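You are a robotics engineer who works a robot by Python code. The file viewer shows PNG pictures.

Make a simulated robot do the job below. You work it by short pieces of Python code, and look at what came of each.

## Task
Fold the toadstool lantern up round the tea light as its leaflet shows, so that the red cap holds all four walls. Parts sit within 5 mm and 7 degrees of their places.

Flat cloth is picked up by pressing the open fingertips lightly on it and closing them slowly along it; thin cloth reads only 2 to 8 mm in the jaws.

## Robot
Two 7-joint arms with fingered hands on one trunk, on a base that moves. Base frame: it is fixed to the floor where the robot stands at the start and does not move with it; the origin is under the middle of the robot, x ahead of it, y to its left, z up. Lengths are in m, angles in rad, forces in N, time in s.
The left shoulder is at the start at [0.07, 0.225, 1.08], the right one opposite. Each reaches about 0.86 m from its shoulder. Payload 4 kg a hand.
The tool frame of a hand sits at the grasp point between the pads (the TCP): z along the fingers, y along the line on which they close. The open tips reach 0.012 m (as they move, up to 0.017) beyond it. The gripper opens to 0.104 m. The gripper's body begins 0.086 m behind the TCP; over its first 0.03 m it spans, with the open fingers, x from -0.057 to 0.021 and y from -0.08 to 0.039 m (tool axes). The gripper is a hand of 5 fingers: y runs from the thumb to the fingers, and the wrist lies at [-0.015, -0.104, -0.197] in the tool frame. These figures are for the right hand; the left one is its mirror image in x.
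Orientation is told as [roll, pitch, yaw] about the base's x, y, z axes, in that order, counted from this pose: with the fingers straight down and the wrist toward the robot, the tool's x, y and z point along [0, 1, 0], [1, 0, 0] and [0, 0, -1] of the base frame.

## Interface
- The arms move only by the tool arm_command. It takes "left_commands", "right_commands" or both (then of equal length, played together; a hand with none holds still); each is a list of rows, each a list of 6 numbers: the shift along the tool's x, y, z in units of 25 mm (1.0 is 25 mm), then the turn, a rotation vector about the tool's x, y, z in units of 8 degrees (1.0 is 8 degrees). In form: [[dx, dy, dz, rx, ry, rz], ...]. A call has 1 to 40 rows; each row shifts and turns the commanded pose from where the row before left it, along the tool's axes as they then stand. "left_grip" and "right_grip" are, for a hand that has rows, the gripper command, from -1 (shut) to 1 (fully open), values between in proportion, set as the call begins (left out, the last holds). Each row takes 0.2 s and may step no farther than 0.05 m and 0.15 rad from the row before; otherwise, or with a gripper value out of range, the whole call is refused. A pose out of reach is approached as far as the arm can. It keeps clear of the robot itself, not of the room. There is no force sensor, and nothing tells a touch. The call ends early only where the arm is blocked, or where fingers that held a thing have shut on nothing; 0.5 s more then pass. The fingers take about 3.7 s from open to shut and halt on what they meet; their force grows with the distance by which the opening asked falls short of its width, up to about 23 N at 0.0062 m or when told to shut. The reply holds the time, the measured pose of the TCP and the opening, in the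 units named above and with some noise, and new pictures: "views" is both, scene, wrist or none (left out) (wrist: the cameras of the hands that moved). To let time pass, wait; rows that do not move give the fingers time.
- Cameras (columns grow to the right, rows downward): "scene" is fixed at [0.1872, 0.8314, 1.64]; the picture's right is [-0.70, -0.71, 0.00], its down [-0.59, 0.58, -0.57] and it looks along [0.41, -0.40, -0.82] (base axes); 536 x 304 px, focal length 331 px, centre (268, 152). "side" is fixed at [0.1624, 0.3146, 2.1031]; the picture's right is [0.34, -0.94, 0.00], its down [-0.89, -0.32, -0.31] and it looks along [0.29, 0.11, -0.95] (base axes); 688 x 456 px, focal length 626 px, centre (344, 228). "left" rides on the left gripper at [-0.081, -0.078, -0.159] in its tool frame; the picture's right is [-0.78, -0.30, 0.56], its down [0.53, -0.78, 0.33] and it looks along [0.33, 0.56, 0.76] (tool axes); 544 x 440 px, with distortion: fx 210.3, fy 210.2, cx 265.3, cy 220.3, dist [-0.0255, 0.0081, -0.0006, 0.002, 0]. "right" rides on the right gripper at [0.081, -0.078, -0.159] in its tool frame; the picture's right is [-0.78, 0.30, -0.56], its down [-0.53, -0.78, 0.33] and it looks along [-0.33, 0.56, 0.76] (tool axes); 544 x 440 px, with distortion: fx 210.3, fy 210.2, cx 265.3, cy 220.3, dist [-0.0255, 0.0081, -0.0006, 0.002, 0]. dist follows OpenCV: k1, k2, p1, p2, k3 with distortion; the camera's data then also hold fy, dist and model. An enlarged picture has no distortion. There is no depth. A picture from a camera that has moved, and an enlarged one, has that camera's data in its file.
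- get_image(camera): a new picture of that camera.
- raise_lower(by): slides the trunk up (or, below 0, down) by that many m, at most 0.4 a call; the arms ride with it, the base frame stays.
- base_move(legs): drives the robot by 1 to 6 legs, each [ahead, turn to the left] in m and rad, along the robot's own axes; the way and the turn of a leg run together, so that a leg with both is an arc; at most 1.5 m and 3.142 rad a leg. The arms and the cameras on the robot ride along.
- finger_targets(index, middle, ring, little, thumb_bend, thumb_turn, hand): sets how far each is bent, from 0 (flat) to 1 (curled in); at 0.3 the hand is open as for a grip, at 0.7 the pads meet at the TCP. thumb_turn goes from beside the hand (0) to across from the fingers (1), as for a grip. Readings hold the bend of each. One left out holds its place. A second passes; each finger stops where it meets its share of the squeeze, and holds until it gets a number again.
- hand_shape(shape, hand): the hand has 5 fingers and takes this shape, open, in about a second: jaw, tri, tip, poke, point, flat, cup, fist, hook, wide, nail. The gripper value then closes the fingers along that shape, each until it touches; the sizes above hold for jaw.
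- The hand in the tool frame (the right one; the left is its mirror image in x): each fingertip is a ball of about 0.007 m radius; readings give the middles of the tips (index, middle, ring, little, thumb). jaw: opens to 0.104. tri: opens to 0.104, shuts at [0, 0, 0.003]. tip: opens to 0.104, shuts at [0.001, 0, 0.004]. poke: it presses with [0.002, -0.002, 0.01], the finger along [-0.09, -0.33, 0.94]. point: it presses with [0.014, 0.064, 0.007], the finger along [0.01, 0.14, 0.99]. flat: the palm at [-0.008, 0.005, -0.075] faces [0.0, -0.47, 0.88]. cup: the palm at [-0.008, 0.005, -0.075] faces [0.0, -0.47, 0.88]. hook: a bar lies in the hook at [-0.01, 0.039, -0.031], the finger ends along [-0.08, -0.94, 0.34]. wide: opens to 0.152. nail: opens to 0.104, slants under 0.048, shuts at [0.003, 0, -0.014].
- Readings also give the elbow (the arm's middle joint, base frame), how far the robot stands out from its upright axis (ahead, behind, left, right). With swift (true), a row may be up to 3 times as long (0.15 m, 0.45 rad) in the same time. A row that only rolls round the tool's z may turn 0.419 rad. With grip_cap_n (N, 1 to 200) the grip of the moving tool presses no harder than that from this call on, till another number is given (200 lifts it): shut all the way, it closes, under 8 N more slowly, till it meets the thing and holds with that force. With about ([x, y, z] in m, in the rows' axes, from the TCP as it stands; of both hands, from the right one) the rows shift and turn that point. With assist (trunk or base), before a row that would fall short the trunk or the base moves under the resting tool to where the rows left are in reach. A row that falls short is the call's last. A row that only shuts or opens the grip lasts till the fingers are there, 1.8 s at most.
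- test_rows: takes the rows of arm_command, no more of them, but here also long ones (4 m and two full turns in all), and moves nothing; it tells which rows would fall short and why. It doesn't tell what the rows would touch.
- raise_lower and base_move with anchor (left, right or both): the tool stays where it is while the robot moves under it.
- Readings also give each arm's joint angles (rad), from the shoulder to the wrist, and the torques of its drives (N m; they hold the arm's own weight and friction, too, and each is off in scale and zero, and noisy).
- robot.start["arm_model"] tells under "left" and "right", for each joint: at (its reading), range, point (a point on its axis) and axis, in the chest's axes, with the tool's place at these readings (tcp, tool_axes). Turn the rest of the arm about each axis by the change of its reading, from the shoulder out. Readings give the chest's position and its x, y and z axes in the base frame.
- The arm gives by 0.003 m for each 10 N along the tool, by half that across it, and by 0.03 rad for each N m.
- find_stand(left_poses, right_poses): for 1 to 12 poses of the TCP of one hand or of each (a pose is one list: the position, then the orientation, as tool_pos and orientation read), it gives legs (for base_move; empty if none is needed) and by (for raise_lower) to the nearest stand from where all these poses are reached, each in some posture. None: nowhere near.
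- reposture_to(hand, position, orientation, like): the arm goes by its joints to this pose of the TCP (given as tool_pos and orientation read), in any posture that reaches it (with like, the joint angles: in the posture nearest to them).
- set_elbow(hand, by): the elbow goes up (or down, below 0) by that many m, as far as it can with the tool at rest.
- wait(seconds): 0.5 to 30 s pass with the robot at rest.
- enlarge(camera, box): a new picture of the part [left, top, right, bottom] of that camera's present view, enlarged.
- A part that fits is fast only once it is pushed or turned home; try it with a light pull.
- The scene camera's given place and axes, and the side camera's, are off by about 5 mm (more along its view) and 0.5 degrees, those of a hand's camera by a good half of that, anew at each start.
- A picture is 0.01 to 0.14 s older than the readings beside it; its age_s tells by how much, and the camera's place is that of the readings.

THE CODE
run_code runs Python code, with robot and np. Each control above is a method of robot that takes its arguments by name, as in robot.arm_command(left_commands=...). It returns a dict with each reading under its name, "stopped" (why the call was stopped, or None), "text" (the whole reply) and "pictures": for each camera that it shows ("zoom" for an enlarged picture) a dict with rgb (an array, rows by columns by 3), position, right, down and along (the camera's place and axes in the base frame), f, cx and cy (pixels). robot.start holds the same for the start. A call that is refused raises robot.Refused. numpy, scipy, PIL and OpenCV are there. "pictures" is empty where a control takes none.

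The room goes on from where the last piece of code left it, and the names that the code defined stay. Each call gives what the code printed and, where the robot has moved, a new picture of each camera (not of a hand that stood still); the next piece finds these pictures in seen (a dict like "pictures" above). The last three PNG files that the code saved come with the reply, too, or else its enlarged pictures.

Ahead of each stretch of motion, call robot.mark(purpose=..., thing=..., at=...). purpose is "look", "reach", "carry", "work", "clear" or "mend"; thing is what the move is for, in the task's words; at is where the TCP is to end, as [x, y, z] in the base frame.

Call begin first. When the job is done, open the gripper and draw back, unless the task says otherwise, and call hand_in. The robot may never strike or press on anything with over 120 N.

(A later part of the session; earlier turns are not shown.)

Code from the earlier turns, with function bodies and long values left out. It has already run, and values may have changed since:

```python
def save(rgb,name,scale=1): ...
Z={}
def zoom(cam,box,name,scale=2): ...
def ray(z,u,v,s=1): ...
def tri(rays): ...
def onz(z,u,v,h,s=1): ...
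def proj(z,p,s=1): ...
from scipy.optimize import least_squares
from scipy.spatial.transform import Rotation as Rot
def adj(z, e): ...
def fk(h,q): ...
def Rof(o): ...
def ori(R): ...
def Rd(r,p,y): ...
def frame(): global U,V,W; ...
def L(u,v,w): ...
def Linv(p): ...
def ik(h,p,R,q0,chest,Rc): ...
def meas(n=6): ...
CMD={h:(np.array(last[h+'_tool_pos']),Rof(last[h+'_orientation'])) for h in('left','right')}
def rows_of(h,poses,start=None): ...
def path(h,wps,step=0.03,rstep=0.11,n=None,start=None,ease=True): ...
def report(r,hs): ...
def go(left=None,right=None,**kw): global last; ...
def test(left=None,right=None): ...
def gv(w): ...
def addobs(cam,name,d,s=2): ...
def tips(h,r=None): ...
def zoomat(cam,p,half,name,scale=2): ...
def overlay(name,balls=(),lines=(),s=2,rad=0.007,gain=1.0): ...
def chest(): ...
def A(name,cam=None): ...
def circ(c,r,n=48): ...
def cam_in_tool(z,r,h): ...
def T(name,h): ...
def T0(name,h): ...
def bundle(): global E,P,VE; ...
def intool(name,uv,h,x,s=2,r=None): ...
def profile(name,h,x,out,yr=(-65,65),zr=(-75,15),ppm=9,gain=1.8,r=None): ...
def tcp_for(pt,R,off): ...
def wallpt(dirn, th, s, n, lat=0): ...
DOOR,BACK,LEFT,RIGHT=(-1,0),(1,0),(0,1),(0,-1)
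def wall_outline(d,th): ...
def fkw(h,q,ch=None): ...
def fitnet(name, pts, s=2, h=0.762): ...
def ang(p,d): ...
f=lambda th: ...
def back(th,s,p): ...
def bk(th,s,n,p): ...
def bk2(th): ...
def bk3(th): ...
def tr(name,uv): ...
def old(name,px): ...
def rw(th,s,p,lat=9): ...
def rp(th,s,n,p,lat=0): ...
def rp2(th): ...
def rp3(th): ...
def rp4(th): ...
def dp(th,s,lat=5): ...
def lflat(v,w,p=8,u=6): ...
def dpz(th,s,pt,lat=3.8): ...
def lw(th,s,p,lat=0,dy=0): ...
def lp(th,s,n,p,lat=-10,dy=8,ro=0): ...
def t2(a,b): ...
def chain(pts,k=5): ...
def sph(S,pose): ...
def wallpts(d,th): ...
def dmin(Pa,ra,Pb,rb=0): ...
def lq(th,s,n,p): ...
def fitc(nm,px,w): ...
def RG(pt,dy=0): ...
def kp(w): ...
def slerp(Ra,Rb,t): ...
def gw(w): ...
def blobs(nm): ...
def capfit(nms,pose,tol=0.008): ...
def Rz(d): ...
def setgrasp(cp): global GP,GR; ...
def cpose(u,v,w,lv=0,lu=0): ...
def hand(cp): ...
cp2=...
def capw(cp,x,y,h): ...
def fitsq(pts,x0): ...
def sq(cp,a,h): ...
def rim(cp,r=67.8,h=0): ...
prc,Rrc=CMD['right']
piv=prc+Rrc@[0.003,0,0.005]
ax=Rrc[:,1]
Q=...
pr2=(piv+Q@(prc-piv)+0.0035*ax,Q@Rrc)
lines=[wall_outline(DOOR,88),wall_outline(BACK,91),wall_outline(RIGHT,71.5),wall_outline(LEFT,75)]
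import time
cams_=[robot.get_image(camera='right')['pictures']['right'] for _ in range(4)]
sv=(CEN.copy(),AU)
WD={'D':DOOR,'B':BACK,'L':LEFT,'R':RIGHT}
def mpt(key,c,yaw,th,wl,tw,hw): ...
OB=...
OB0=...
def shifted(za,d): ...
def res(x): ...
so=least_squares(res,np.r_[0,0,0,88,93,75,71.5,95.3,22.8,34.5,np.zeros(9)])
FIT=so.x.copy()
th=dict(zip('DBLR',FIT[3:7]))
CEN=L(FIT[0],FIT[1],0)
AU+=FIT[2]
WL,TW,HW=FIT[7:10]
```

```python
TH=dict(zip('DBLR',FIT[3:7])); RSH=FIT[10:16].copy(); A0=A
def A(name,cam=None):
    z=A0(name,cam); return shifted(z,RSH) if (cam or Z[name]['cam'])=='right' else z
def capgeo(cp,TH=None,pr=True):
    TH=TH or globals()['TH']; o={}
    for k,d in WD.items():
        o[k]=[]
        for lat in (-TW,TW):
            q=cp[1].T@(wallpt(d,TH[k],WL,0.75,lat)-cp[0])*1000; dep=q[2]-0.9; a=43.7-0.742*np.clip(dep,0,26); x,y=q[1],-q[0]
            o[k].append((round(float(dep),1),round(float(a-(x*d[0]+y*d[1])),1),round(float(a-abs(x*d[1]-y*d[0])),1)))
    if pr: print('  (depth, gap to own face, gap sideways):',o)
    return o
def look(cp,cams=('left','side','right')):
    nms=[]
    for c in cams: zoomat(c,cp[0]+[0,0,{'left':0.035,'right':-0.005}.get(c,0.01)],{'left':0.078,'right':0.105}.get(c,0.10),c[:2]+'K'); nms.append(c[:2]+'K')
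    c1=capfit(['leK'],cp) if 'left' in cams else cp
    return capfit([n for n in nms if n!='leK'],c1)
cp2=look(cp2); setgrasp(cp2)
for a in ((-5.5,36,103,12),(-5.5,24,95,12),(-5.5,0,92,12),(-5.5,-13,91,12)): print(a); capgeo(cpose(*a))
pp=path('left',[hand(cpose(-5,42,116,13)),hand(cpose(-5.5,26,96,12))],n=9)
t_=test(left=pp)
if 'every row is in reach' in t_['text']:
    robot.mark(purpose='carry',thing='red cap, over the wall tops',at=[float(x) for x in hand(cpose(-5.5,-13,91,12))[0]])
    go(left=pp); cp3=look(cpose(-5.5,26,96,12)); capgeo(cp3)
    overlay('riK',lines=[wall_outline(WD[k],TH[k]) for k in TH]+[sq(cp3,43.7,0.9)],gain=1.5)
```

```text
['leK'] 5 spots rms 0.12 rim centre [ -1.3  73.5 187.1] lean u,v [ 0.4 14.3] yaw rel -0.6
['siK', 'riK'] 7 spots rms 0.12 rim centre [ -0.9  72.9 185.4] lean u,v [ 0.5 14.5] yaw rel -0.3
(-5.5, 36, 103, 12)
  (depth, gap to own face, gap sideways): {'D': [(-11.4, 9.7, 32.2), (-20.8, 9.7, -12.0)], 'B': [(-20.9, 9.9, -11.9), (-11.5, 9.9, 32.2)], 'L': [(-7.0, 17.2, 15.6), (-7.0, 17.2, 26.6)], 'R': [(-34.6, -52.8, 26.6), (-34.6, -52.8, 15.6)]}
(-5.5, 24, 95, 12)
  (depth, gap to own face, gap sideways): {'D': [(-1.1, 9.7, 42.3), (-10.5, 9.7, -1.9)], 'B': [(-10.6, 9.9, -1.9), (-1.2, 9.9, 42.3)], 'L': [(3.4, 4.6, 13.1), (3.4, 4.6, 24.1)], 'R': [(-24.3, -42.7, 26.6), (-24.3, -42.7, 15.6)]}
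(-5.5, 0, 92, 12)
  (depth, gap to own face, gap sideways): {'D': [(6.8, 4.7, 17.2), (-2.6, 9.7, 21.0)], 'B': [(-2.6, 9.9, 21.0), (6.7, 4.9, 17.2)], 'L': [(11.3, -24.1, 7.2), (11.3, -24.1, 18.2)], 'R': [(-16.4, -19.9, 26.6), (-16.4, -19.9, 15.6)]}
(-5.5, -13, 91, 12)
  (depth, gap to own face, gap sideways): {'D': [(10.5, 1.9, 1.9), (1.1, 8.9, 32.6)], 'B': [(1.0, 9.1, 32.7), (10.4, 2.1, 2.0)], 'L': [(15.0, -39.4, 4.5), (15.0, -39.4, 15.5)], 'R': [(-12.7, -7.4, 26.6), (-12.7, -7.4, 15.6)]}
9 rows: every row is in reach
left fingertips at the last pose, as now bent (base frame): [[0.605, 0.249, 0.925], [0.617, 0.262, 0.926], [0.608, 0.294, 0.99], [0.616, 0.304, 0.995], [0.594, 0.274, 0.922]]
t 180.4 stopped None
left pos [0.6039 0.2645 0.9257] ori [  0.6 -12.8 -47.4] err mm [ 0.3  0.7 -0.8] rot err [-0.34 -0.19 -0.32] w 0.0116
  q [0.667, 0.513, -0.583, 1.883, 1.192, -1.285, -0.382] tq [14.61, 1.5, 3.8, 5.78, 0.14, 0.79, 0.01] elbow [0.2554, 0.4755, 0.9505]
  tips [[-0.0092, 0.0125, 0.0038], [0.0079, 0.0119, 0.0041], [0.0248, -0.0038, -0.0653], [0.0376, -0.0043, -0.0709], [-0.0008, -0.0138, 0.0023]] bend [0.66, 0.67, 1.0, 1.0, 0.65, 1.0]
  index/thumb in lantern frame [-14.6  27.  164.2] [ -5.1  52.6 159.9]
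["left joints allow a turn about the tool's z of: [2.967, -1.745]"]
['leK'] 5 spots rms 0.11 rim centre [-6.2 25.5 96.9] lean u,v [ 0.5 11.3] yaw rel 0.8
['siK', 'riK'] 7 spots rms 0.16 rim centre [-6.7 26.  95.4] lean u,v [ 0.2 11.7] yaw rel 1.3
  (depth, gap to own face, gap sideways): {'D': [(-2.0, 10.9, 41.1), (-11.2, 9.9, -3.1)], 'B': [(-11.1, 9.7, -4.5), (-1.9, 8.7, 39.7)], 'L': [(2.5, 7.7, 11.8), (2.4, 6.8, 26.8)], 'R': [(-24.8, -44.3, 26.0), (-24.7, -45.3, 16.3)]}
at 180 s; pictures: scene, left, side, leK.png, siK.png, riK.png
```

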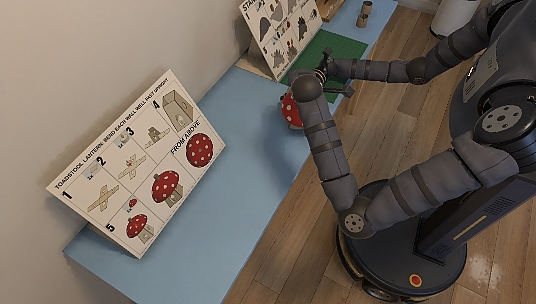

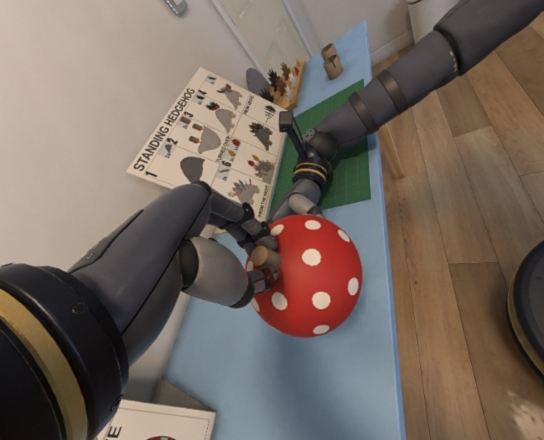

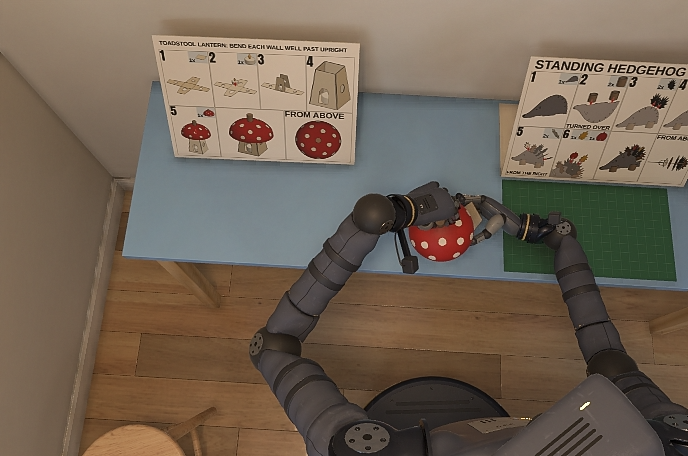

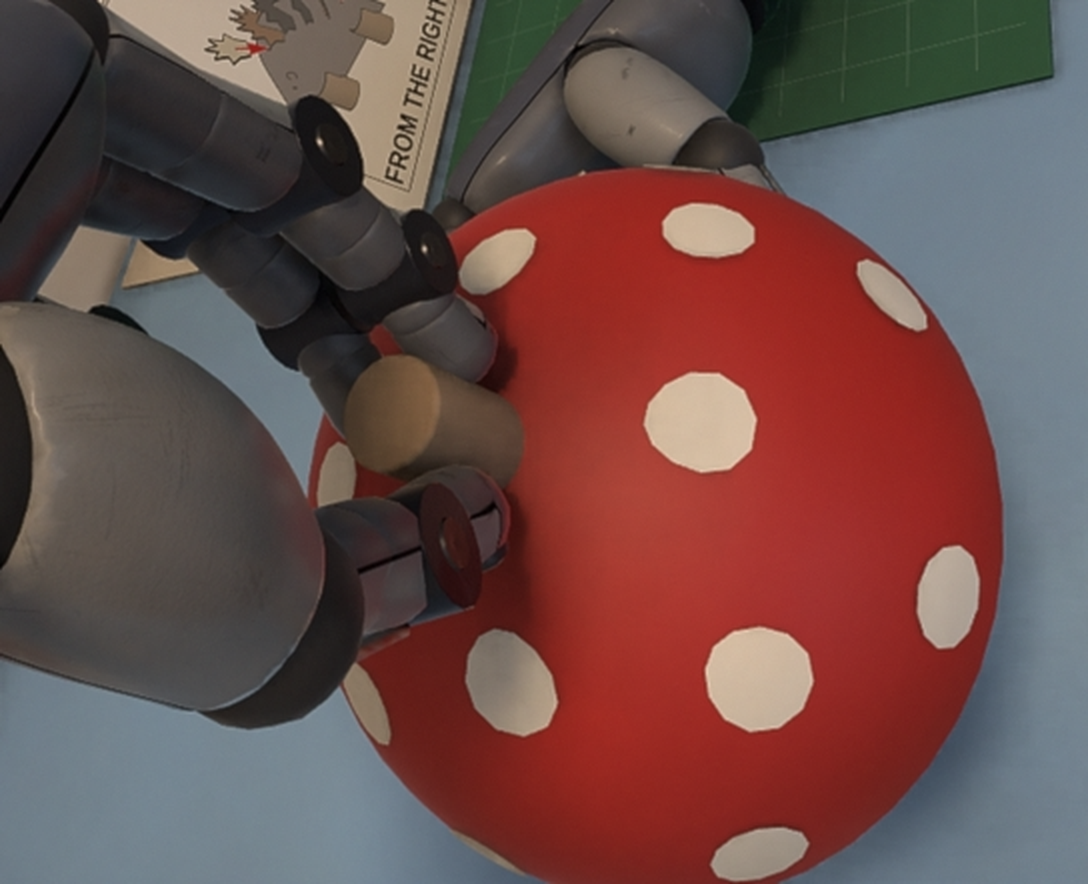

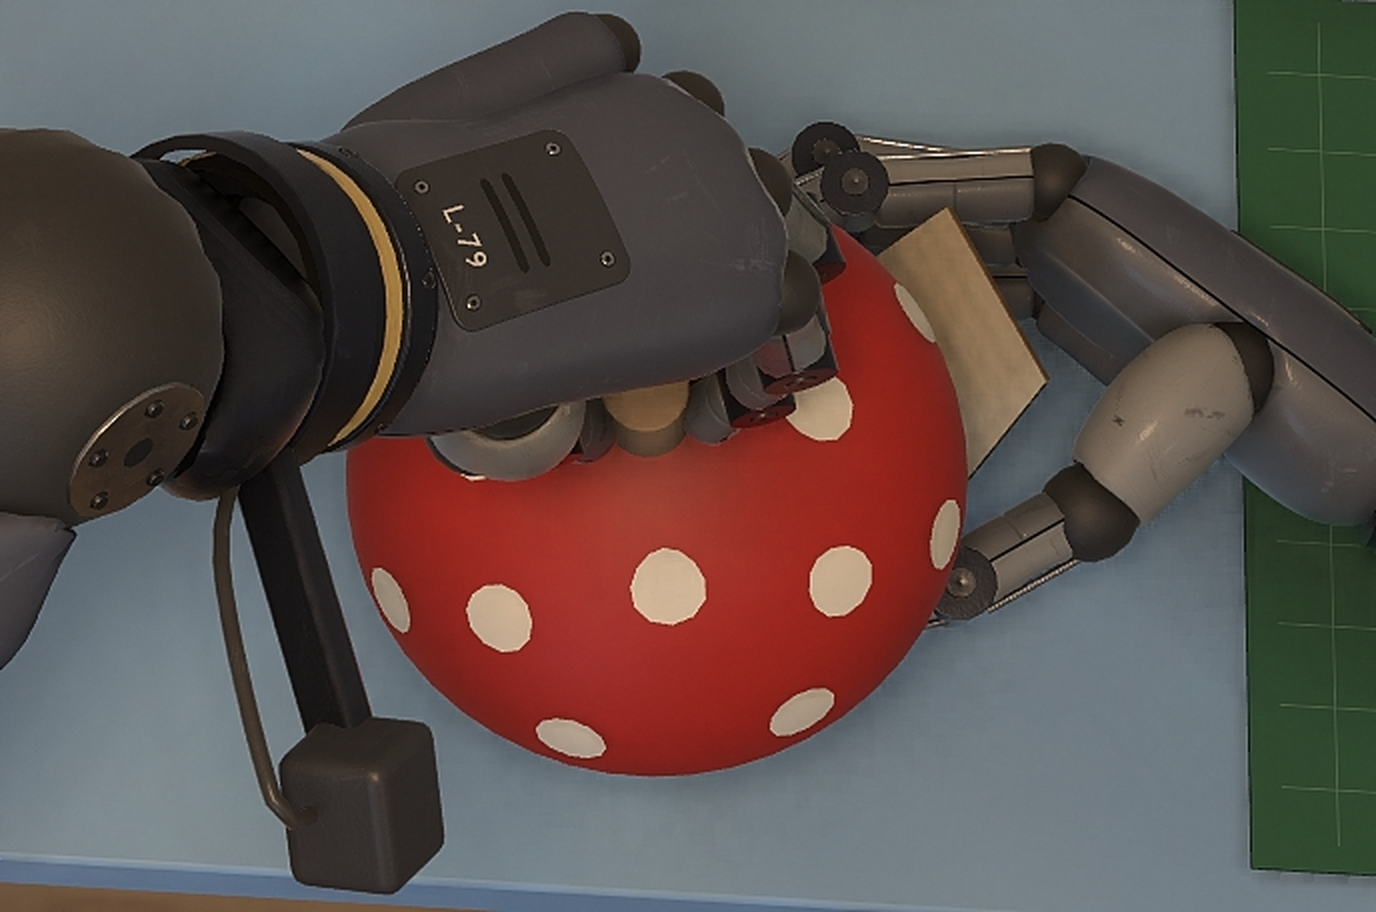

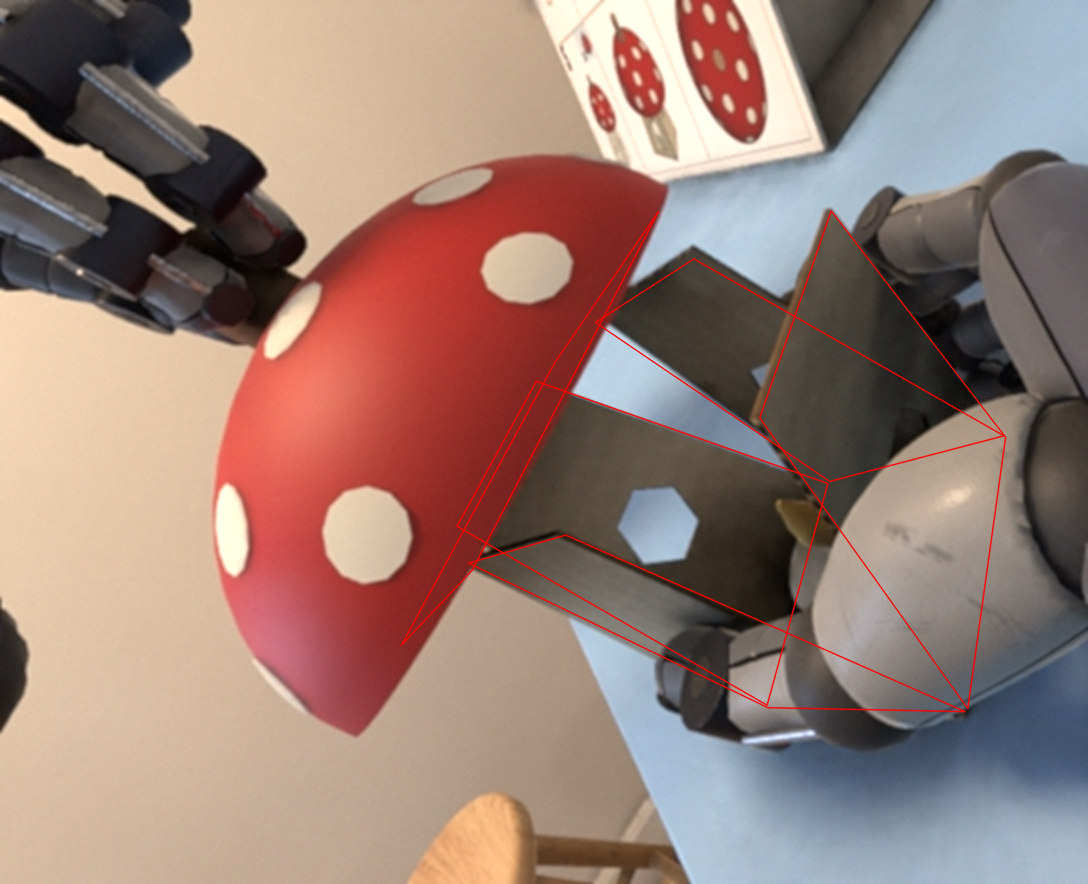

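```python
TH['B']=92.7; setgrasp(cp3)
robot.mark(purpose='work',thing='red cap, scoop in the left wall',at=[float(x) for x in hand(cpose(-4.3,-12,90,12))[0]])
go(left=path('left',[hand(cpose(-4.8,19,93.5,12)),hand(cpose(-4.3,2,93,12)),hand(cpose(-4.3,-12,90,12))],n=9))
cp4=look(cpose(-4.3,-12,90,12)); TH['L']=96.5; capgeo(cp4)
WLs=lambda:[wall_outline(WD[k],TH[k]) for k in TH]
overlay('riK',lines=WLs()+[sq(cp4,43.7,0.9)],gain=1.6); overlay('siK',lines=WLs(),gain=1.3)
zoomat('scene',L(0,20,40),0.08,'c1'); overlay('c1',lines=WLs(),gain=1.6)
```

```text
t 182.7 stopped None
left pos [0.6305 0.2393 0.9215] ori [  1.2 -12.7 -48.5] err mm [-1.3  0.6  0.4] rot err [-0.05 -0.1  -0.12] w 0.0121
  q [0.721, 0.422, -0.641, 1.794, 1.143, -1.269, -0.394] tq [14.61, 1.48, 4.23, 6.4, 0.15, 0.75, 0.1] elbow [0.285, 0.4557, 0.9539]
  tips [[-0.0092, 0.0125, 0.0038], [0.0084, 0.012, 0.004], [0.0256, -0.0046, -0.0642], [0.037, -0.0058, -0.0687], [-0.0005, -0.0138, 0.0032]] bend [0.66, 0.67, 1.0, 1.0, 0.65, 1.0]
  index/thumb in lantern frame [-13.9  -9.5 159.9] [ -3.6  15.8 154.8]
["left joints allow a turn about the tool's z of: [2.793, -1.745]"]
['leK'] 5 spots rms 0.11 rim centre [ -4.7 -10.3  91.3] lean u,v [ 0.7 10.9] yaw rel 1.6
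['siK', 'riK'] 9 spots rms 0.15 rim centre [ -4.9 -10.4  91.3] lean u,v [ 0.2 11.2] yaw rel 2.1
  (depth, gap to own face, gap sideways): {'D': [(9.1, 3.4, 4.1), (0.3, 8.5, 32.0)], 'B': [(0.6, 7.9, 29.3), (9.4, -0.2, 6.4)], 'L': [(9.4, 4.0, 8.2), (9.2, 2.6, 20.3)], 'R': [(-12.9, -9.4, 24.1), (-12.8, -11.0, 18.1)]}
at 183 s; pictures: scene, left, side, riK.png, siK.png, c1.png
```

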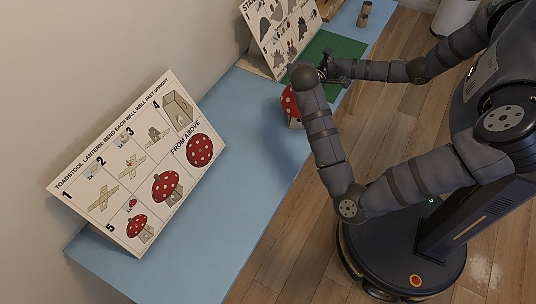

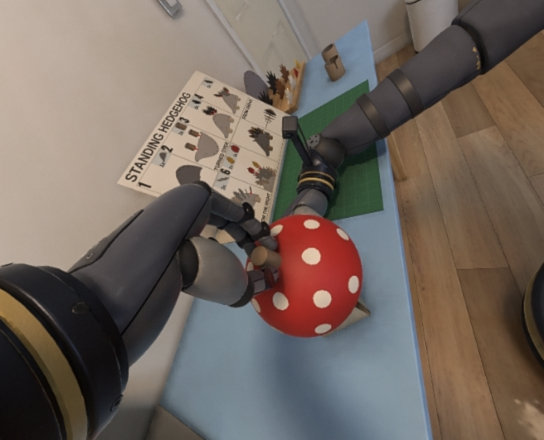

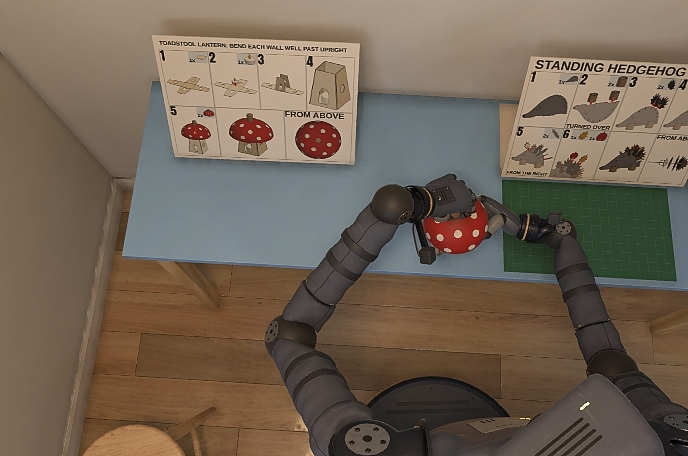

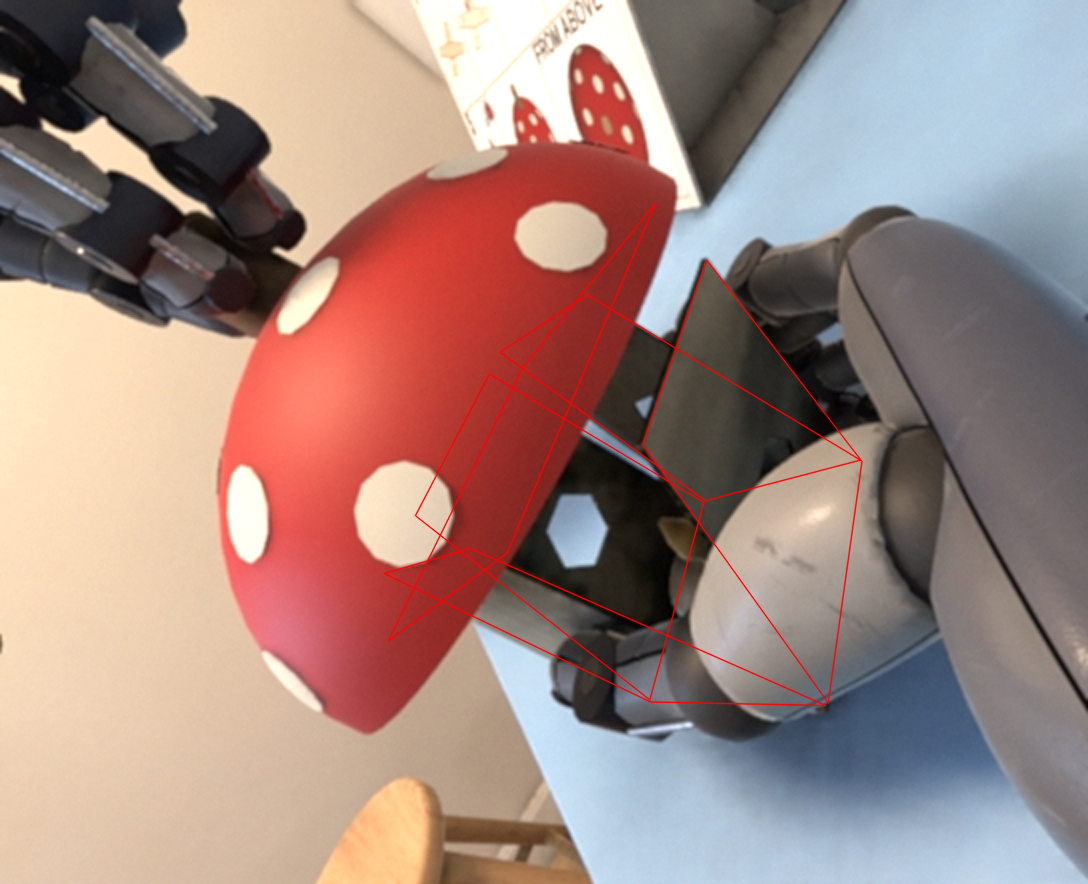

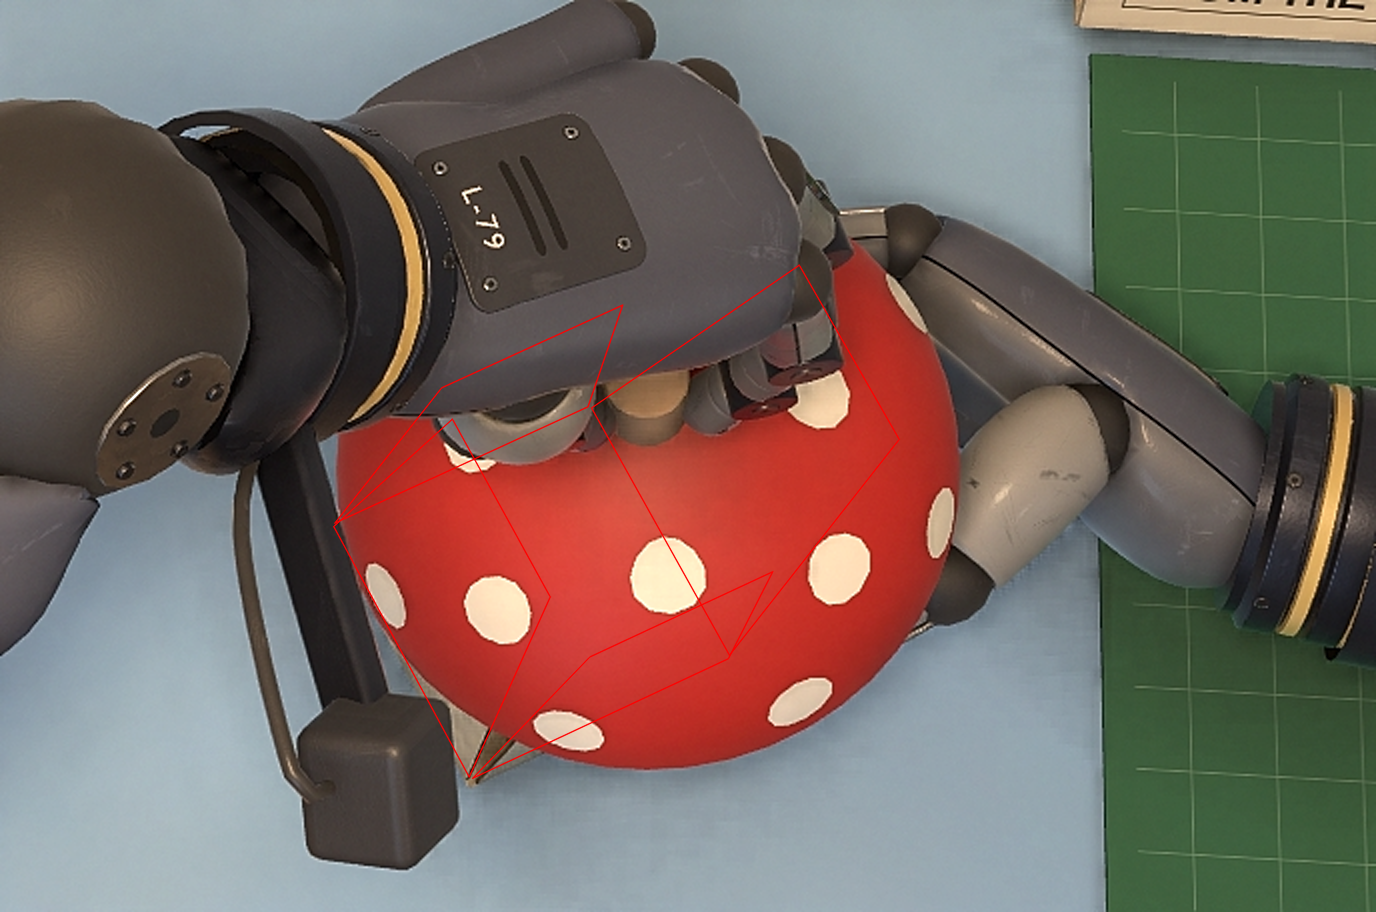

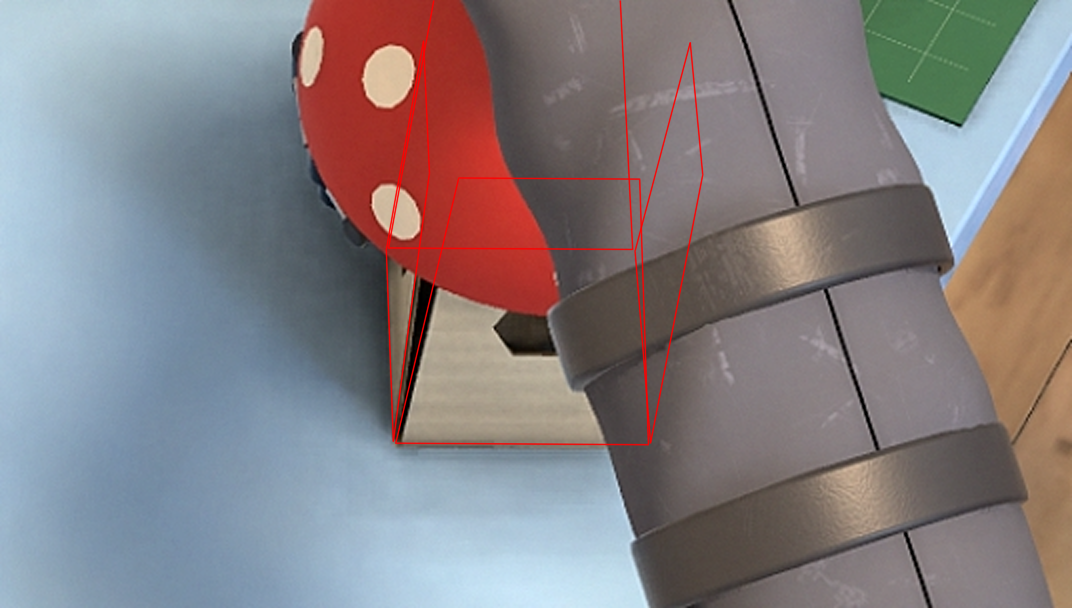

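```python
Rg2=RG(5.5,90); prc,Rrc=CMD['right']; print(Linv(prc))
rr=[(prc,Rrc)]*2+path('right',[(L(-0.7,-2,54),Rg2),(L(-0.5,13,54.5),Rg2)],n=9)
t_=test(right=rr)
if 'every row is in reach' in t_['text']:
    robot.mark(purpose='work',thing='right wall, push in under the cap',at=[float(x) for x in rr[-1][0]])
    go(right=rr,right_grip=gw(0.130)); time.sleep(0.5)
    RSH=np.zeros(6); cp5=look(cp4); TH['R']=80; TH['L']=94.5; TH['D']=85.5; capgeo(cp5)
    overlay('riK',lines=WLs()+[sq(cp5,43.7,0.9)],gain=1.8); overlay('siK',lines=WLs(),gain=1.3)
    zoomat('scene',L(0,20,40),0.08,'c1'); overlay('c1',lines=WLs(),gain=1.6)
```

```text
[ -2.2222 -18.7899  53.6739]
11 rows: every row is in reach
right fingertips at the last pose, as now bent (base frame): [[0.652, 0.282, 0.821], [0.654, 0.281, 0.804], [0.658, 0.278, 0.788], [0.669, 0.268, 0.775], [0.593, 0.22, 0.815]]
t 186.2 stopped None
right pos [0.6255 0.25   0.8163] ori [84.6  0.3 44.9] err mm [-0.4  1.2  1.3] rot err [-0.19  0.29 -0.19] w 0.1306
  q [0.384, 0.096, -0.286, 1.11, 1.73, -1.121, -0.138] tq [14.12, -3.65, 1.47, 4.87, 0.59, 0.15, -0.06] elbow [0.4323, -0.1301, 0.8719]
  tips [[0.0056, 0.0712, -0.006], [-0.0109, 0.0718, -0.0042], [-0.0269, 0.0722, -0.0086], [-0.0424, 0.0689, -0.0289], [0.0, -0.0731, -0.0058]] bend [0.23, 0.23, 0.22, 0.13, 0.0, 1.0]
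  index/thumb in lantern frame [71.3  8.4 61.5] [-73.1   8.6  56.8]
["right joints allow a turn about the tool's z of: [2.094, -0.698]"]
['leK'] 5 spots rms 0.11 rim centre [-5.3 -9.5 90.8] lean u,v [ 1.3 10.6] yaw rel 0.7
['siK', 'riK'] 8 spots rms 0.46 rim centre [-6.4 -9.9 90.7] lean u,v [ 1.5 10.7] yaw rel 0.4
  (depth, gap to own face, gap sideways): {'D': [(8.3, 1.1, 6.1), (-0.1, 7.2, 30.7)], 'B': [(2.1, 5.0, 28.6), (10.5, -1.3, 5.1)], 'L': [(11.1, -0.8, 6.5), (10.0, -0.2, 20.1)], 'R': [(-6.2, 2.1, 27.4), (-5.0, 1.8, 14.9)]}
at 186 s; pictures: scene, right, side, riK.png, siK.png, c1.png
```

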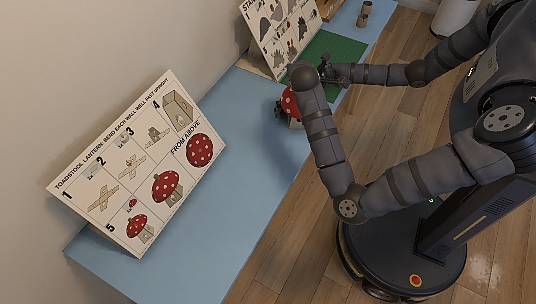

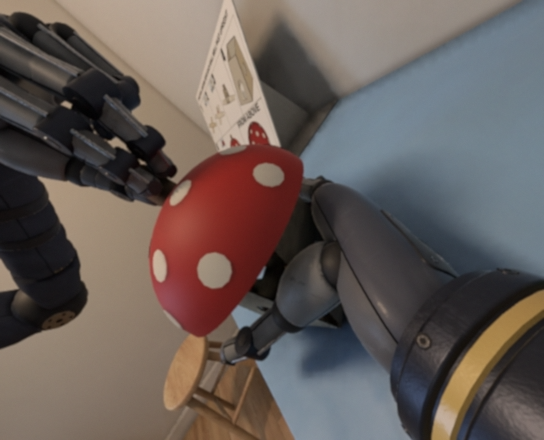

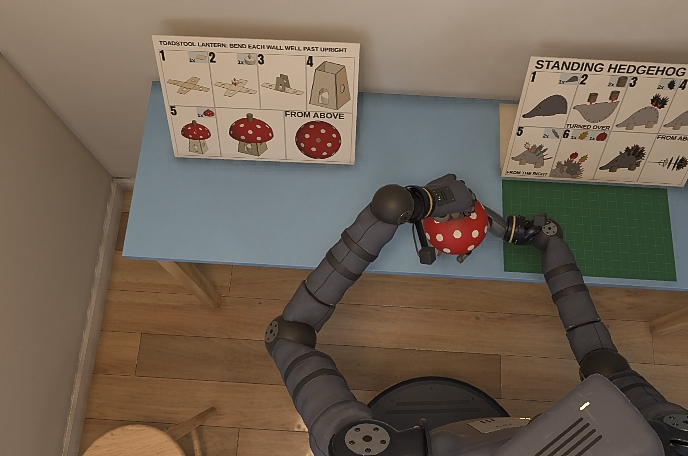

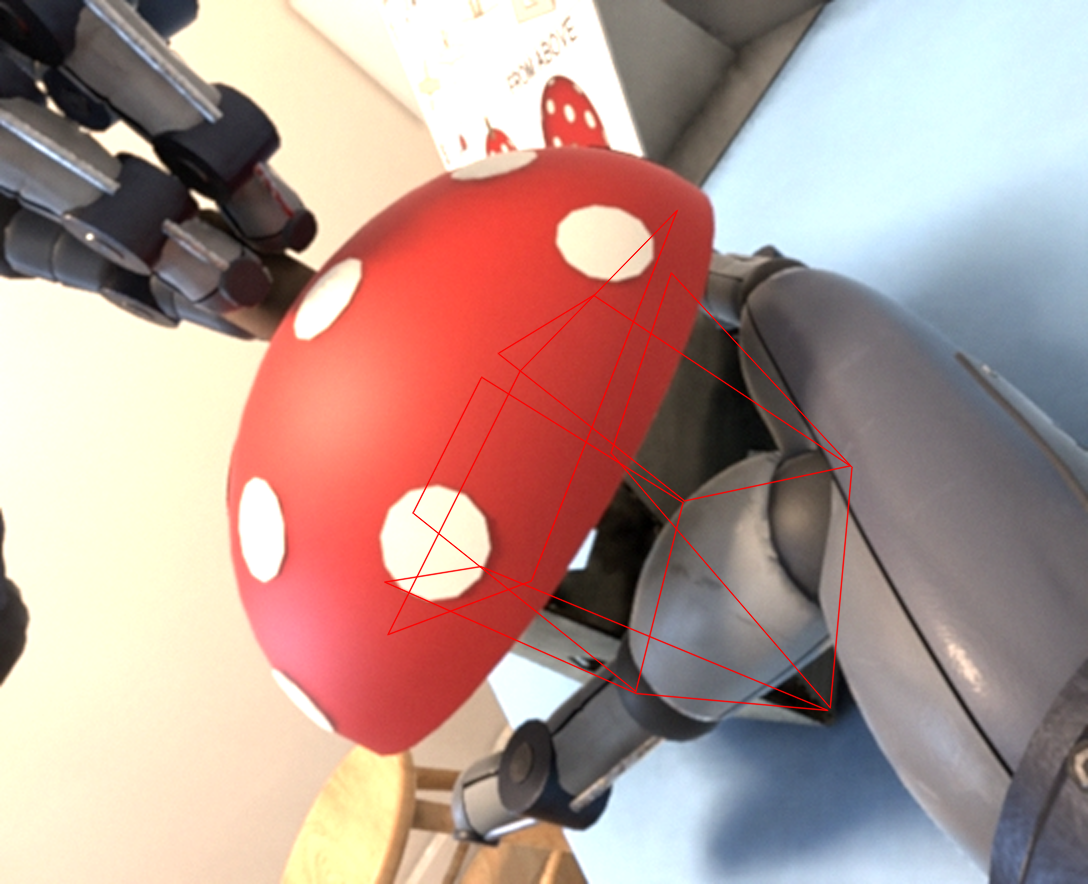

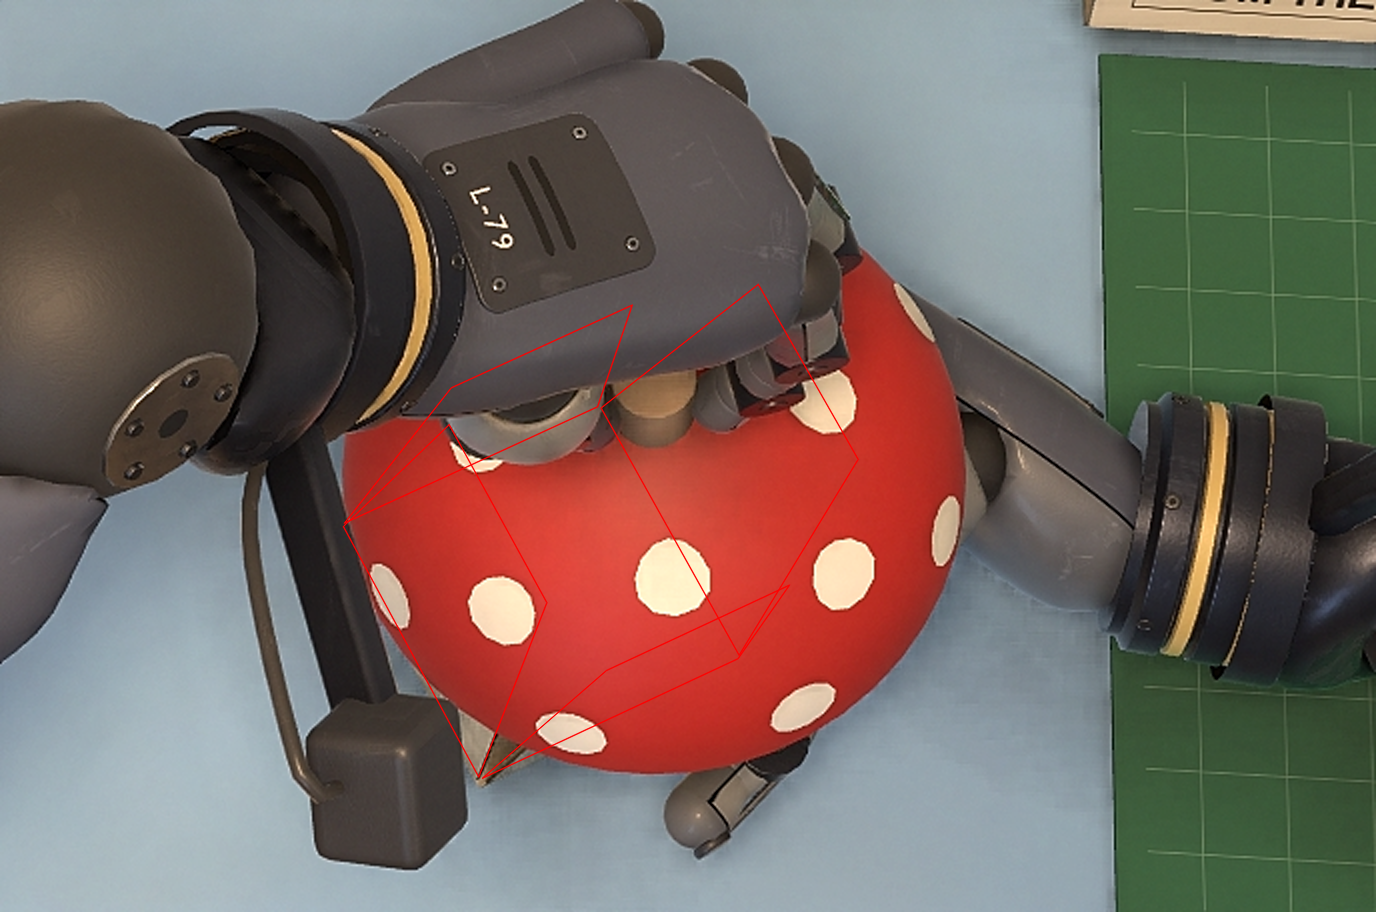

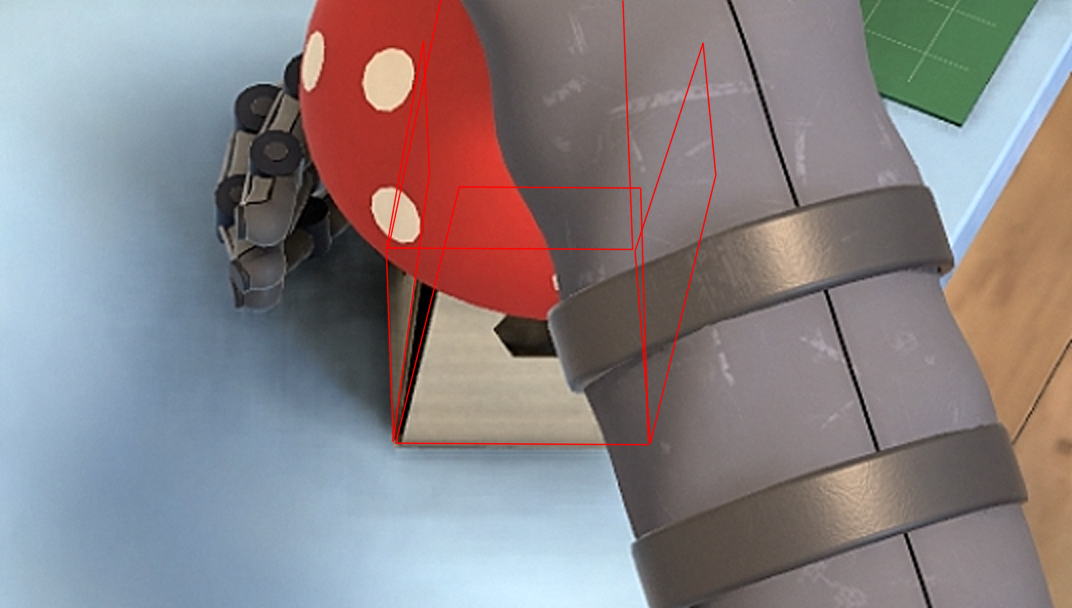

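```python
zoomat('scene',cp5[0]+[0,0,0.02],0.10,'scK'); cpf=capfit(['siK','scK'],cp5); cpr=capfit(['riK'],cp5)
zoomat('right',L(-10,-45,60),0.05,'r2'); overlay('r2',lines=[wall_outline(RIGHT,t) for t in (76,80,84)],gain=3.2)
```

```text
['siK', 'scK'] 7 spots rms 0.13 rim centre [-6.  -9.5 92. ] lean u,v [ 1.3 11.1] yaw rel 1.0
['riK'] 3 spots rms 0.0 rim centre [-8.4 -9.5 90.9] lean u,v [ 1.  10.5] yaw rel 2.5
at 186 s; pictures: scK.png, r2.png
```

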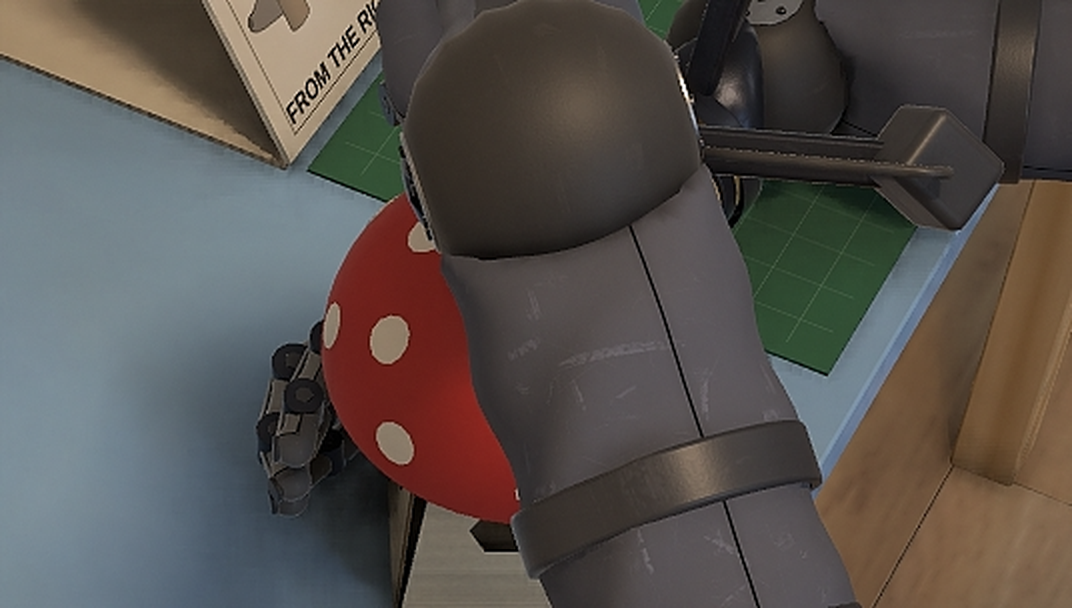

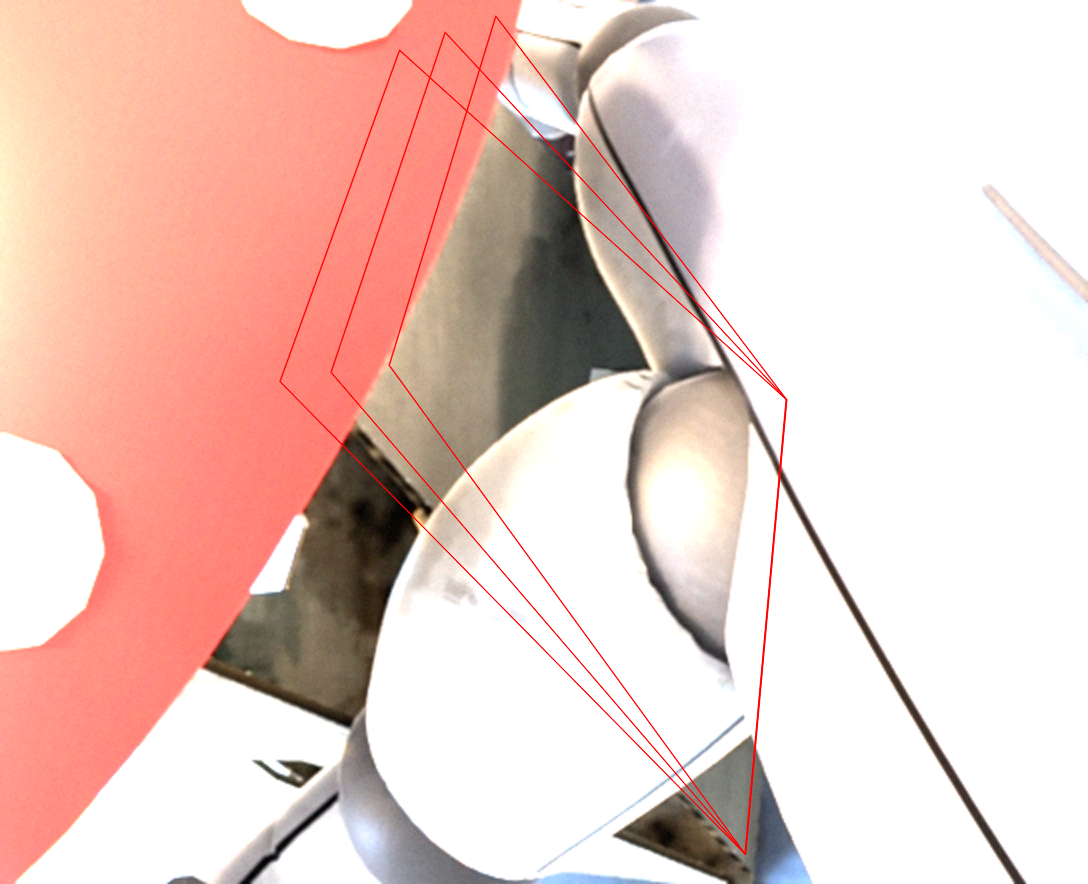

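```python
cpe=cpose(-5.8,-9.6,91.4,10.9,1.3); cpe=(cpe[0],cpe[1]@Rz(0.9)); print(np.degrees([cpe[1][:,2]@U,cpe[1][:,2]@V])); setgrasp(cpe)
TH['R']=79.4
wp=[(-5,-13,91,7,0.8),(-4,-15,89.8,3.5,0.3),(-3.5,-14.5,88.6,1.5,0),(-2,-8,88.3,1,0),(-0.5,-2,87,0.5,0)]
for a in wp: print(a); capgeo(cpose(*a))
robot.mark(purpose='work',thing='red cap, take in the right wall and centre',at=[float(x) for x in hand(cpose(*wp[-1]))[0]])
go(left=path('left',[hand(cpose(*a)) for a in wp],n=10,rstep=0.25))
cp6=look(cpose(*wp[-1]),('left','side','scene')); TH.update(R=86.5,L=89,D=87.5,B=88); capgeo(cp6)
zoomat('right',L(-10,-35,60),0.06,'r2'); overlay('r2',lines=[wall_outline(RIGHT,t) for t in (80,84,88)],gain=3.0)
overlay('scK',lines=WLs(),gain=1.6); overlay('siK',lines=WLs(),gain=1.3)
```

```text
[ 1.2921 10.8334]
(-5, -13, 91, 7, 0.8)
  (depth, gap to own face, gap sideways): {'D': [(6.8, 0.8, 3.8), (1.3, 4.9, 32.8)], 'B': [(2.6, 5.9, 31.8), (8.1, 1.9, 2.9)], 'L': [(8.4, -2.7, 9.9), (7.8, -2.3, 20.2)], 'R': [(-3.5, 4.0, 26.1), (-2.9, 3.9, 16.1)]}
(-4, -15, 89.8, 3.5, 0.3)
  (depth, gap to own face, gap sideways): {'D': [(6.3, 0.2, 1.8), (3.5, 2.3, 33.2)], 'B': [(4.2, 5.7, 32.7), (6.9, 3.7, 1.4)], 'L': [(7.0, -4.1, 11.9), (6.8, -3.9, 20.0)], 'R': [(0.4, 5.5, 24.8), (0.6, 5.4, 16.7)]}
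(-3.5, -14.5, 88.6, 1.5, 0)
  (depth, gap to own face, gap sideways): {'D': [(6.3, -0.3, 2.1), (5.2, 0.6, 31.6)], 'B': [(5.4, 5.2, 31.4), (6.6, 4.4, 1.9)], 'L': [(6.6, -3.5, 12.7), (6.6, -3.5, 19.7)], 'R': [(3.0, 3.1, 22.4), (3.0, 3.1, 15.4)]}
(-2, -8, 88.3, 1, 0)
  (depth, gap to own face, gap sideways): {'D': [(6.2, -1.7, 8.6), (5.4, -1.1, 25.0)], 'B': [(5.7, 6.5, 24.8), (6.5, 6.0, 8.4)], 'L': [(6.4, 3.1, 14.4), (6.4, 3.1, 18.4)], 'R': [(3.5, -3.7, 20.5), (3.5, -3.7, 16.5)]}
(-0.5, -2, 87, 0.5, 0)
  (depth, gap to own face, gap sideways): {'D': [(7.2, -3.9, 13.9), (6.8, -3.6, 18.0)], 'B': [(7.1, 7.0, 17.8), (7.5, 6.7, 13.6)], 'L': [(7.4, 8.4, 15.2), (7.4, 8.4, 16.2)], 'R': [(5.1, -10.9, 17.8), (5.1, -10.9, 16.8)]}
t 188.5 stopped None
left pos [0.6369 0.2379 0.9161] ori [  1.5  -2.4 -49.6] err mm [-1.1  0.2 -1.5] rot err [-0.37  0.05 -0.25] w 0.0119
  q [0.845, 0.363, -0.737, 1.705, 1.091, -1.408, -0.344] tq [17.01, 0.13, 3.97, 5.38, 0.07, 0.55, -0.02] elbow [0.3171, 0.4479, 0.9744]
  tips [[-0.0092, 0.0125, 0.0038], [0.0084, 0.0101, 0.0046], [0.0248, -0.0054, -0.063], [0.0364, -0.0071, -0.0676], [-0.0002, -0.0134, 0.0035]] bend [0.66, 0.67, 1.0, 1.0, 0.65, 1.0]
  index/thumb in lantern frame [-10.6 -14.4 152.1] [  0.5  10.7 151.5]
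["left joints allow a turn about the tool's z of: [2.793, -1.745]"]
['leK'] 6 spots rms 0.12 rim centre [-2.6 -3.6 85.6] lean u,v [1.7 0.1] yaw rel 0.8
['siK', 'scK'] 7 spots rms 0.14 rim centre [-2.3 -3.6 86.2] lean u,v [1.3 0.7] yaw rel 1.0
  (depth, gap to own face, gap sideways): {'D': [(7.5, 1.2, 11.3), (7.0, 0.8, 20.1)], 'B': [(8.7, -3.2, 17.4), (9.3, -4.4, 11.5)], 'L': [(9.2, -3.2, 11.5), (8.2, -3.3, 17.9)], 'R': [(7.0, 1.2, 17.4), (8.0, -0.3, 13.7)]}
at 189 s; pictures: scene, left, side, r2.png, scK.png, siK.png
```

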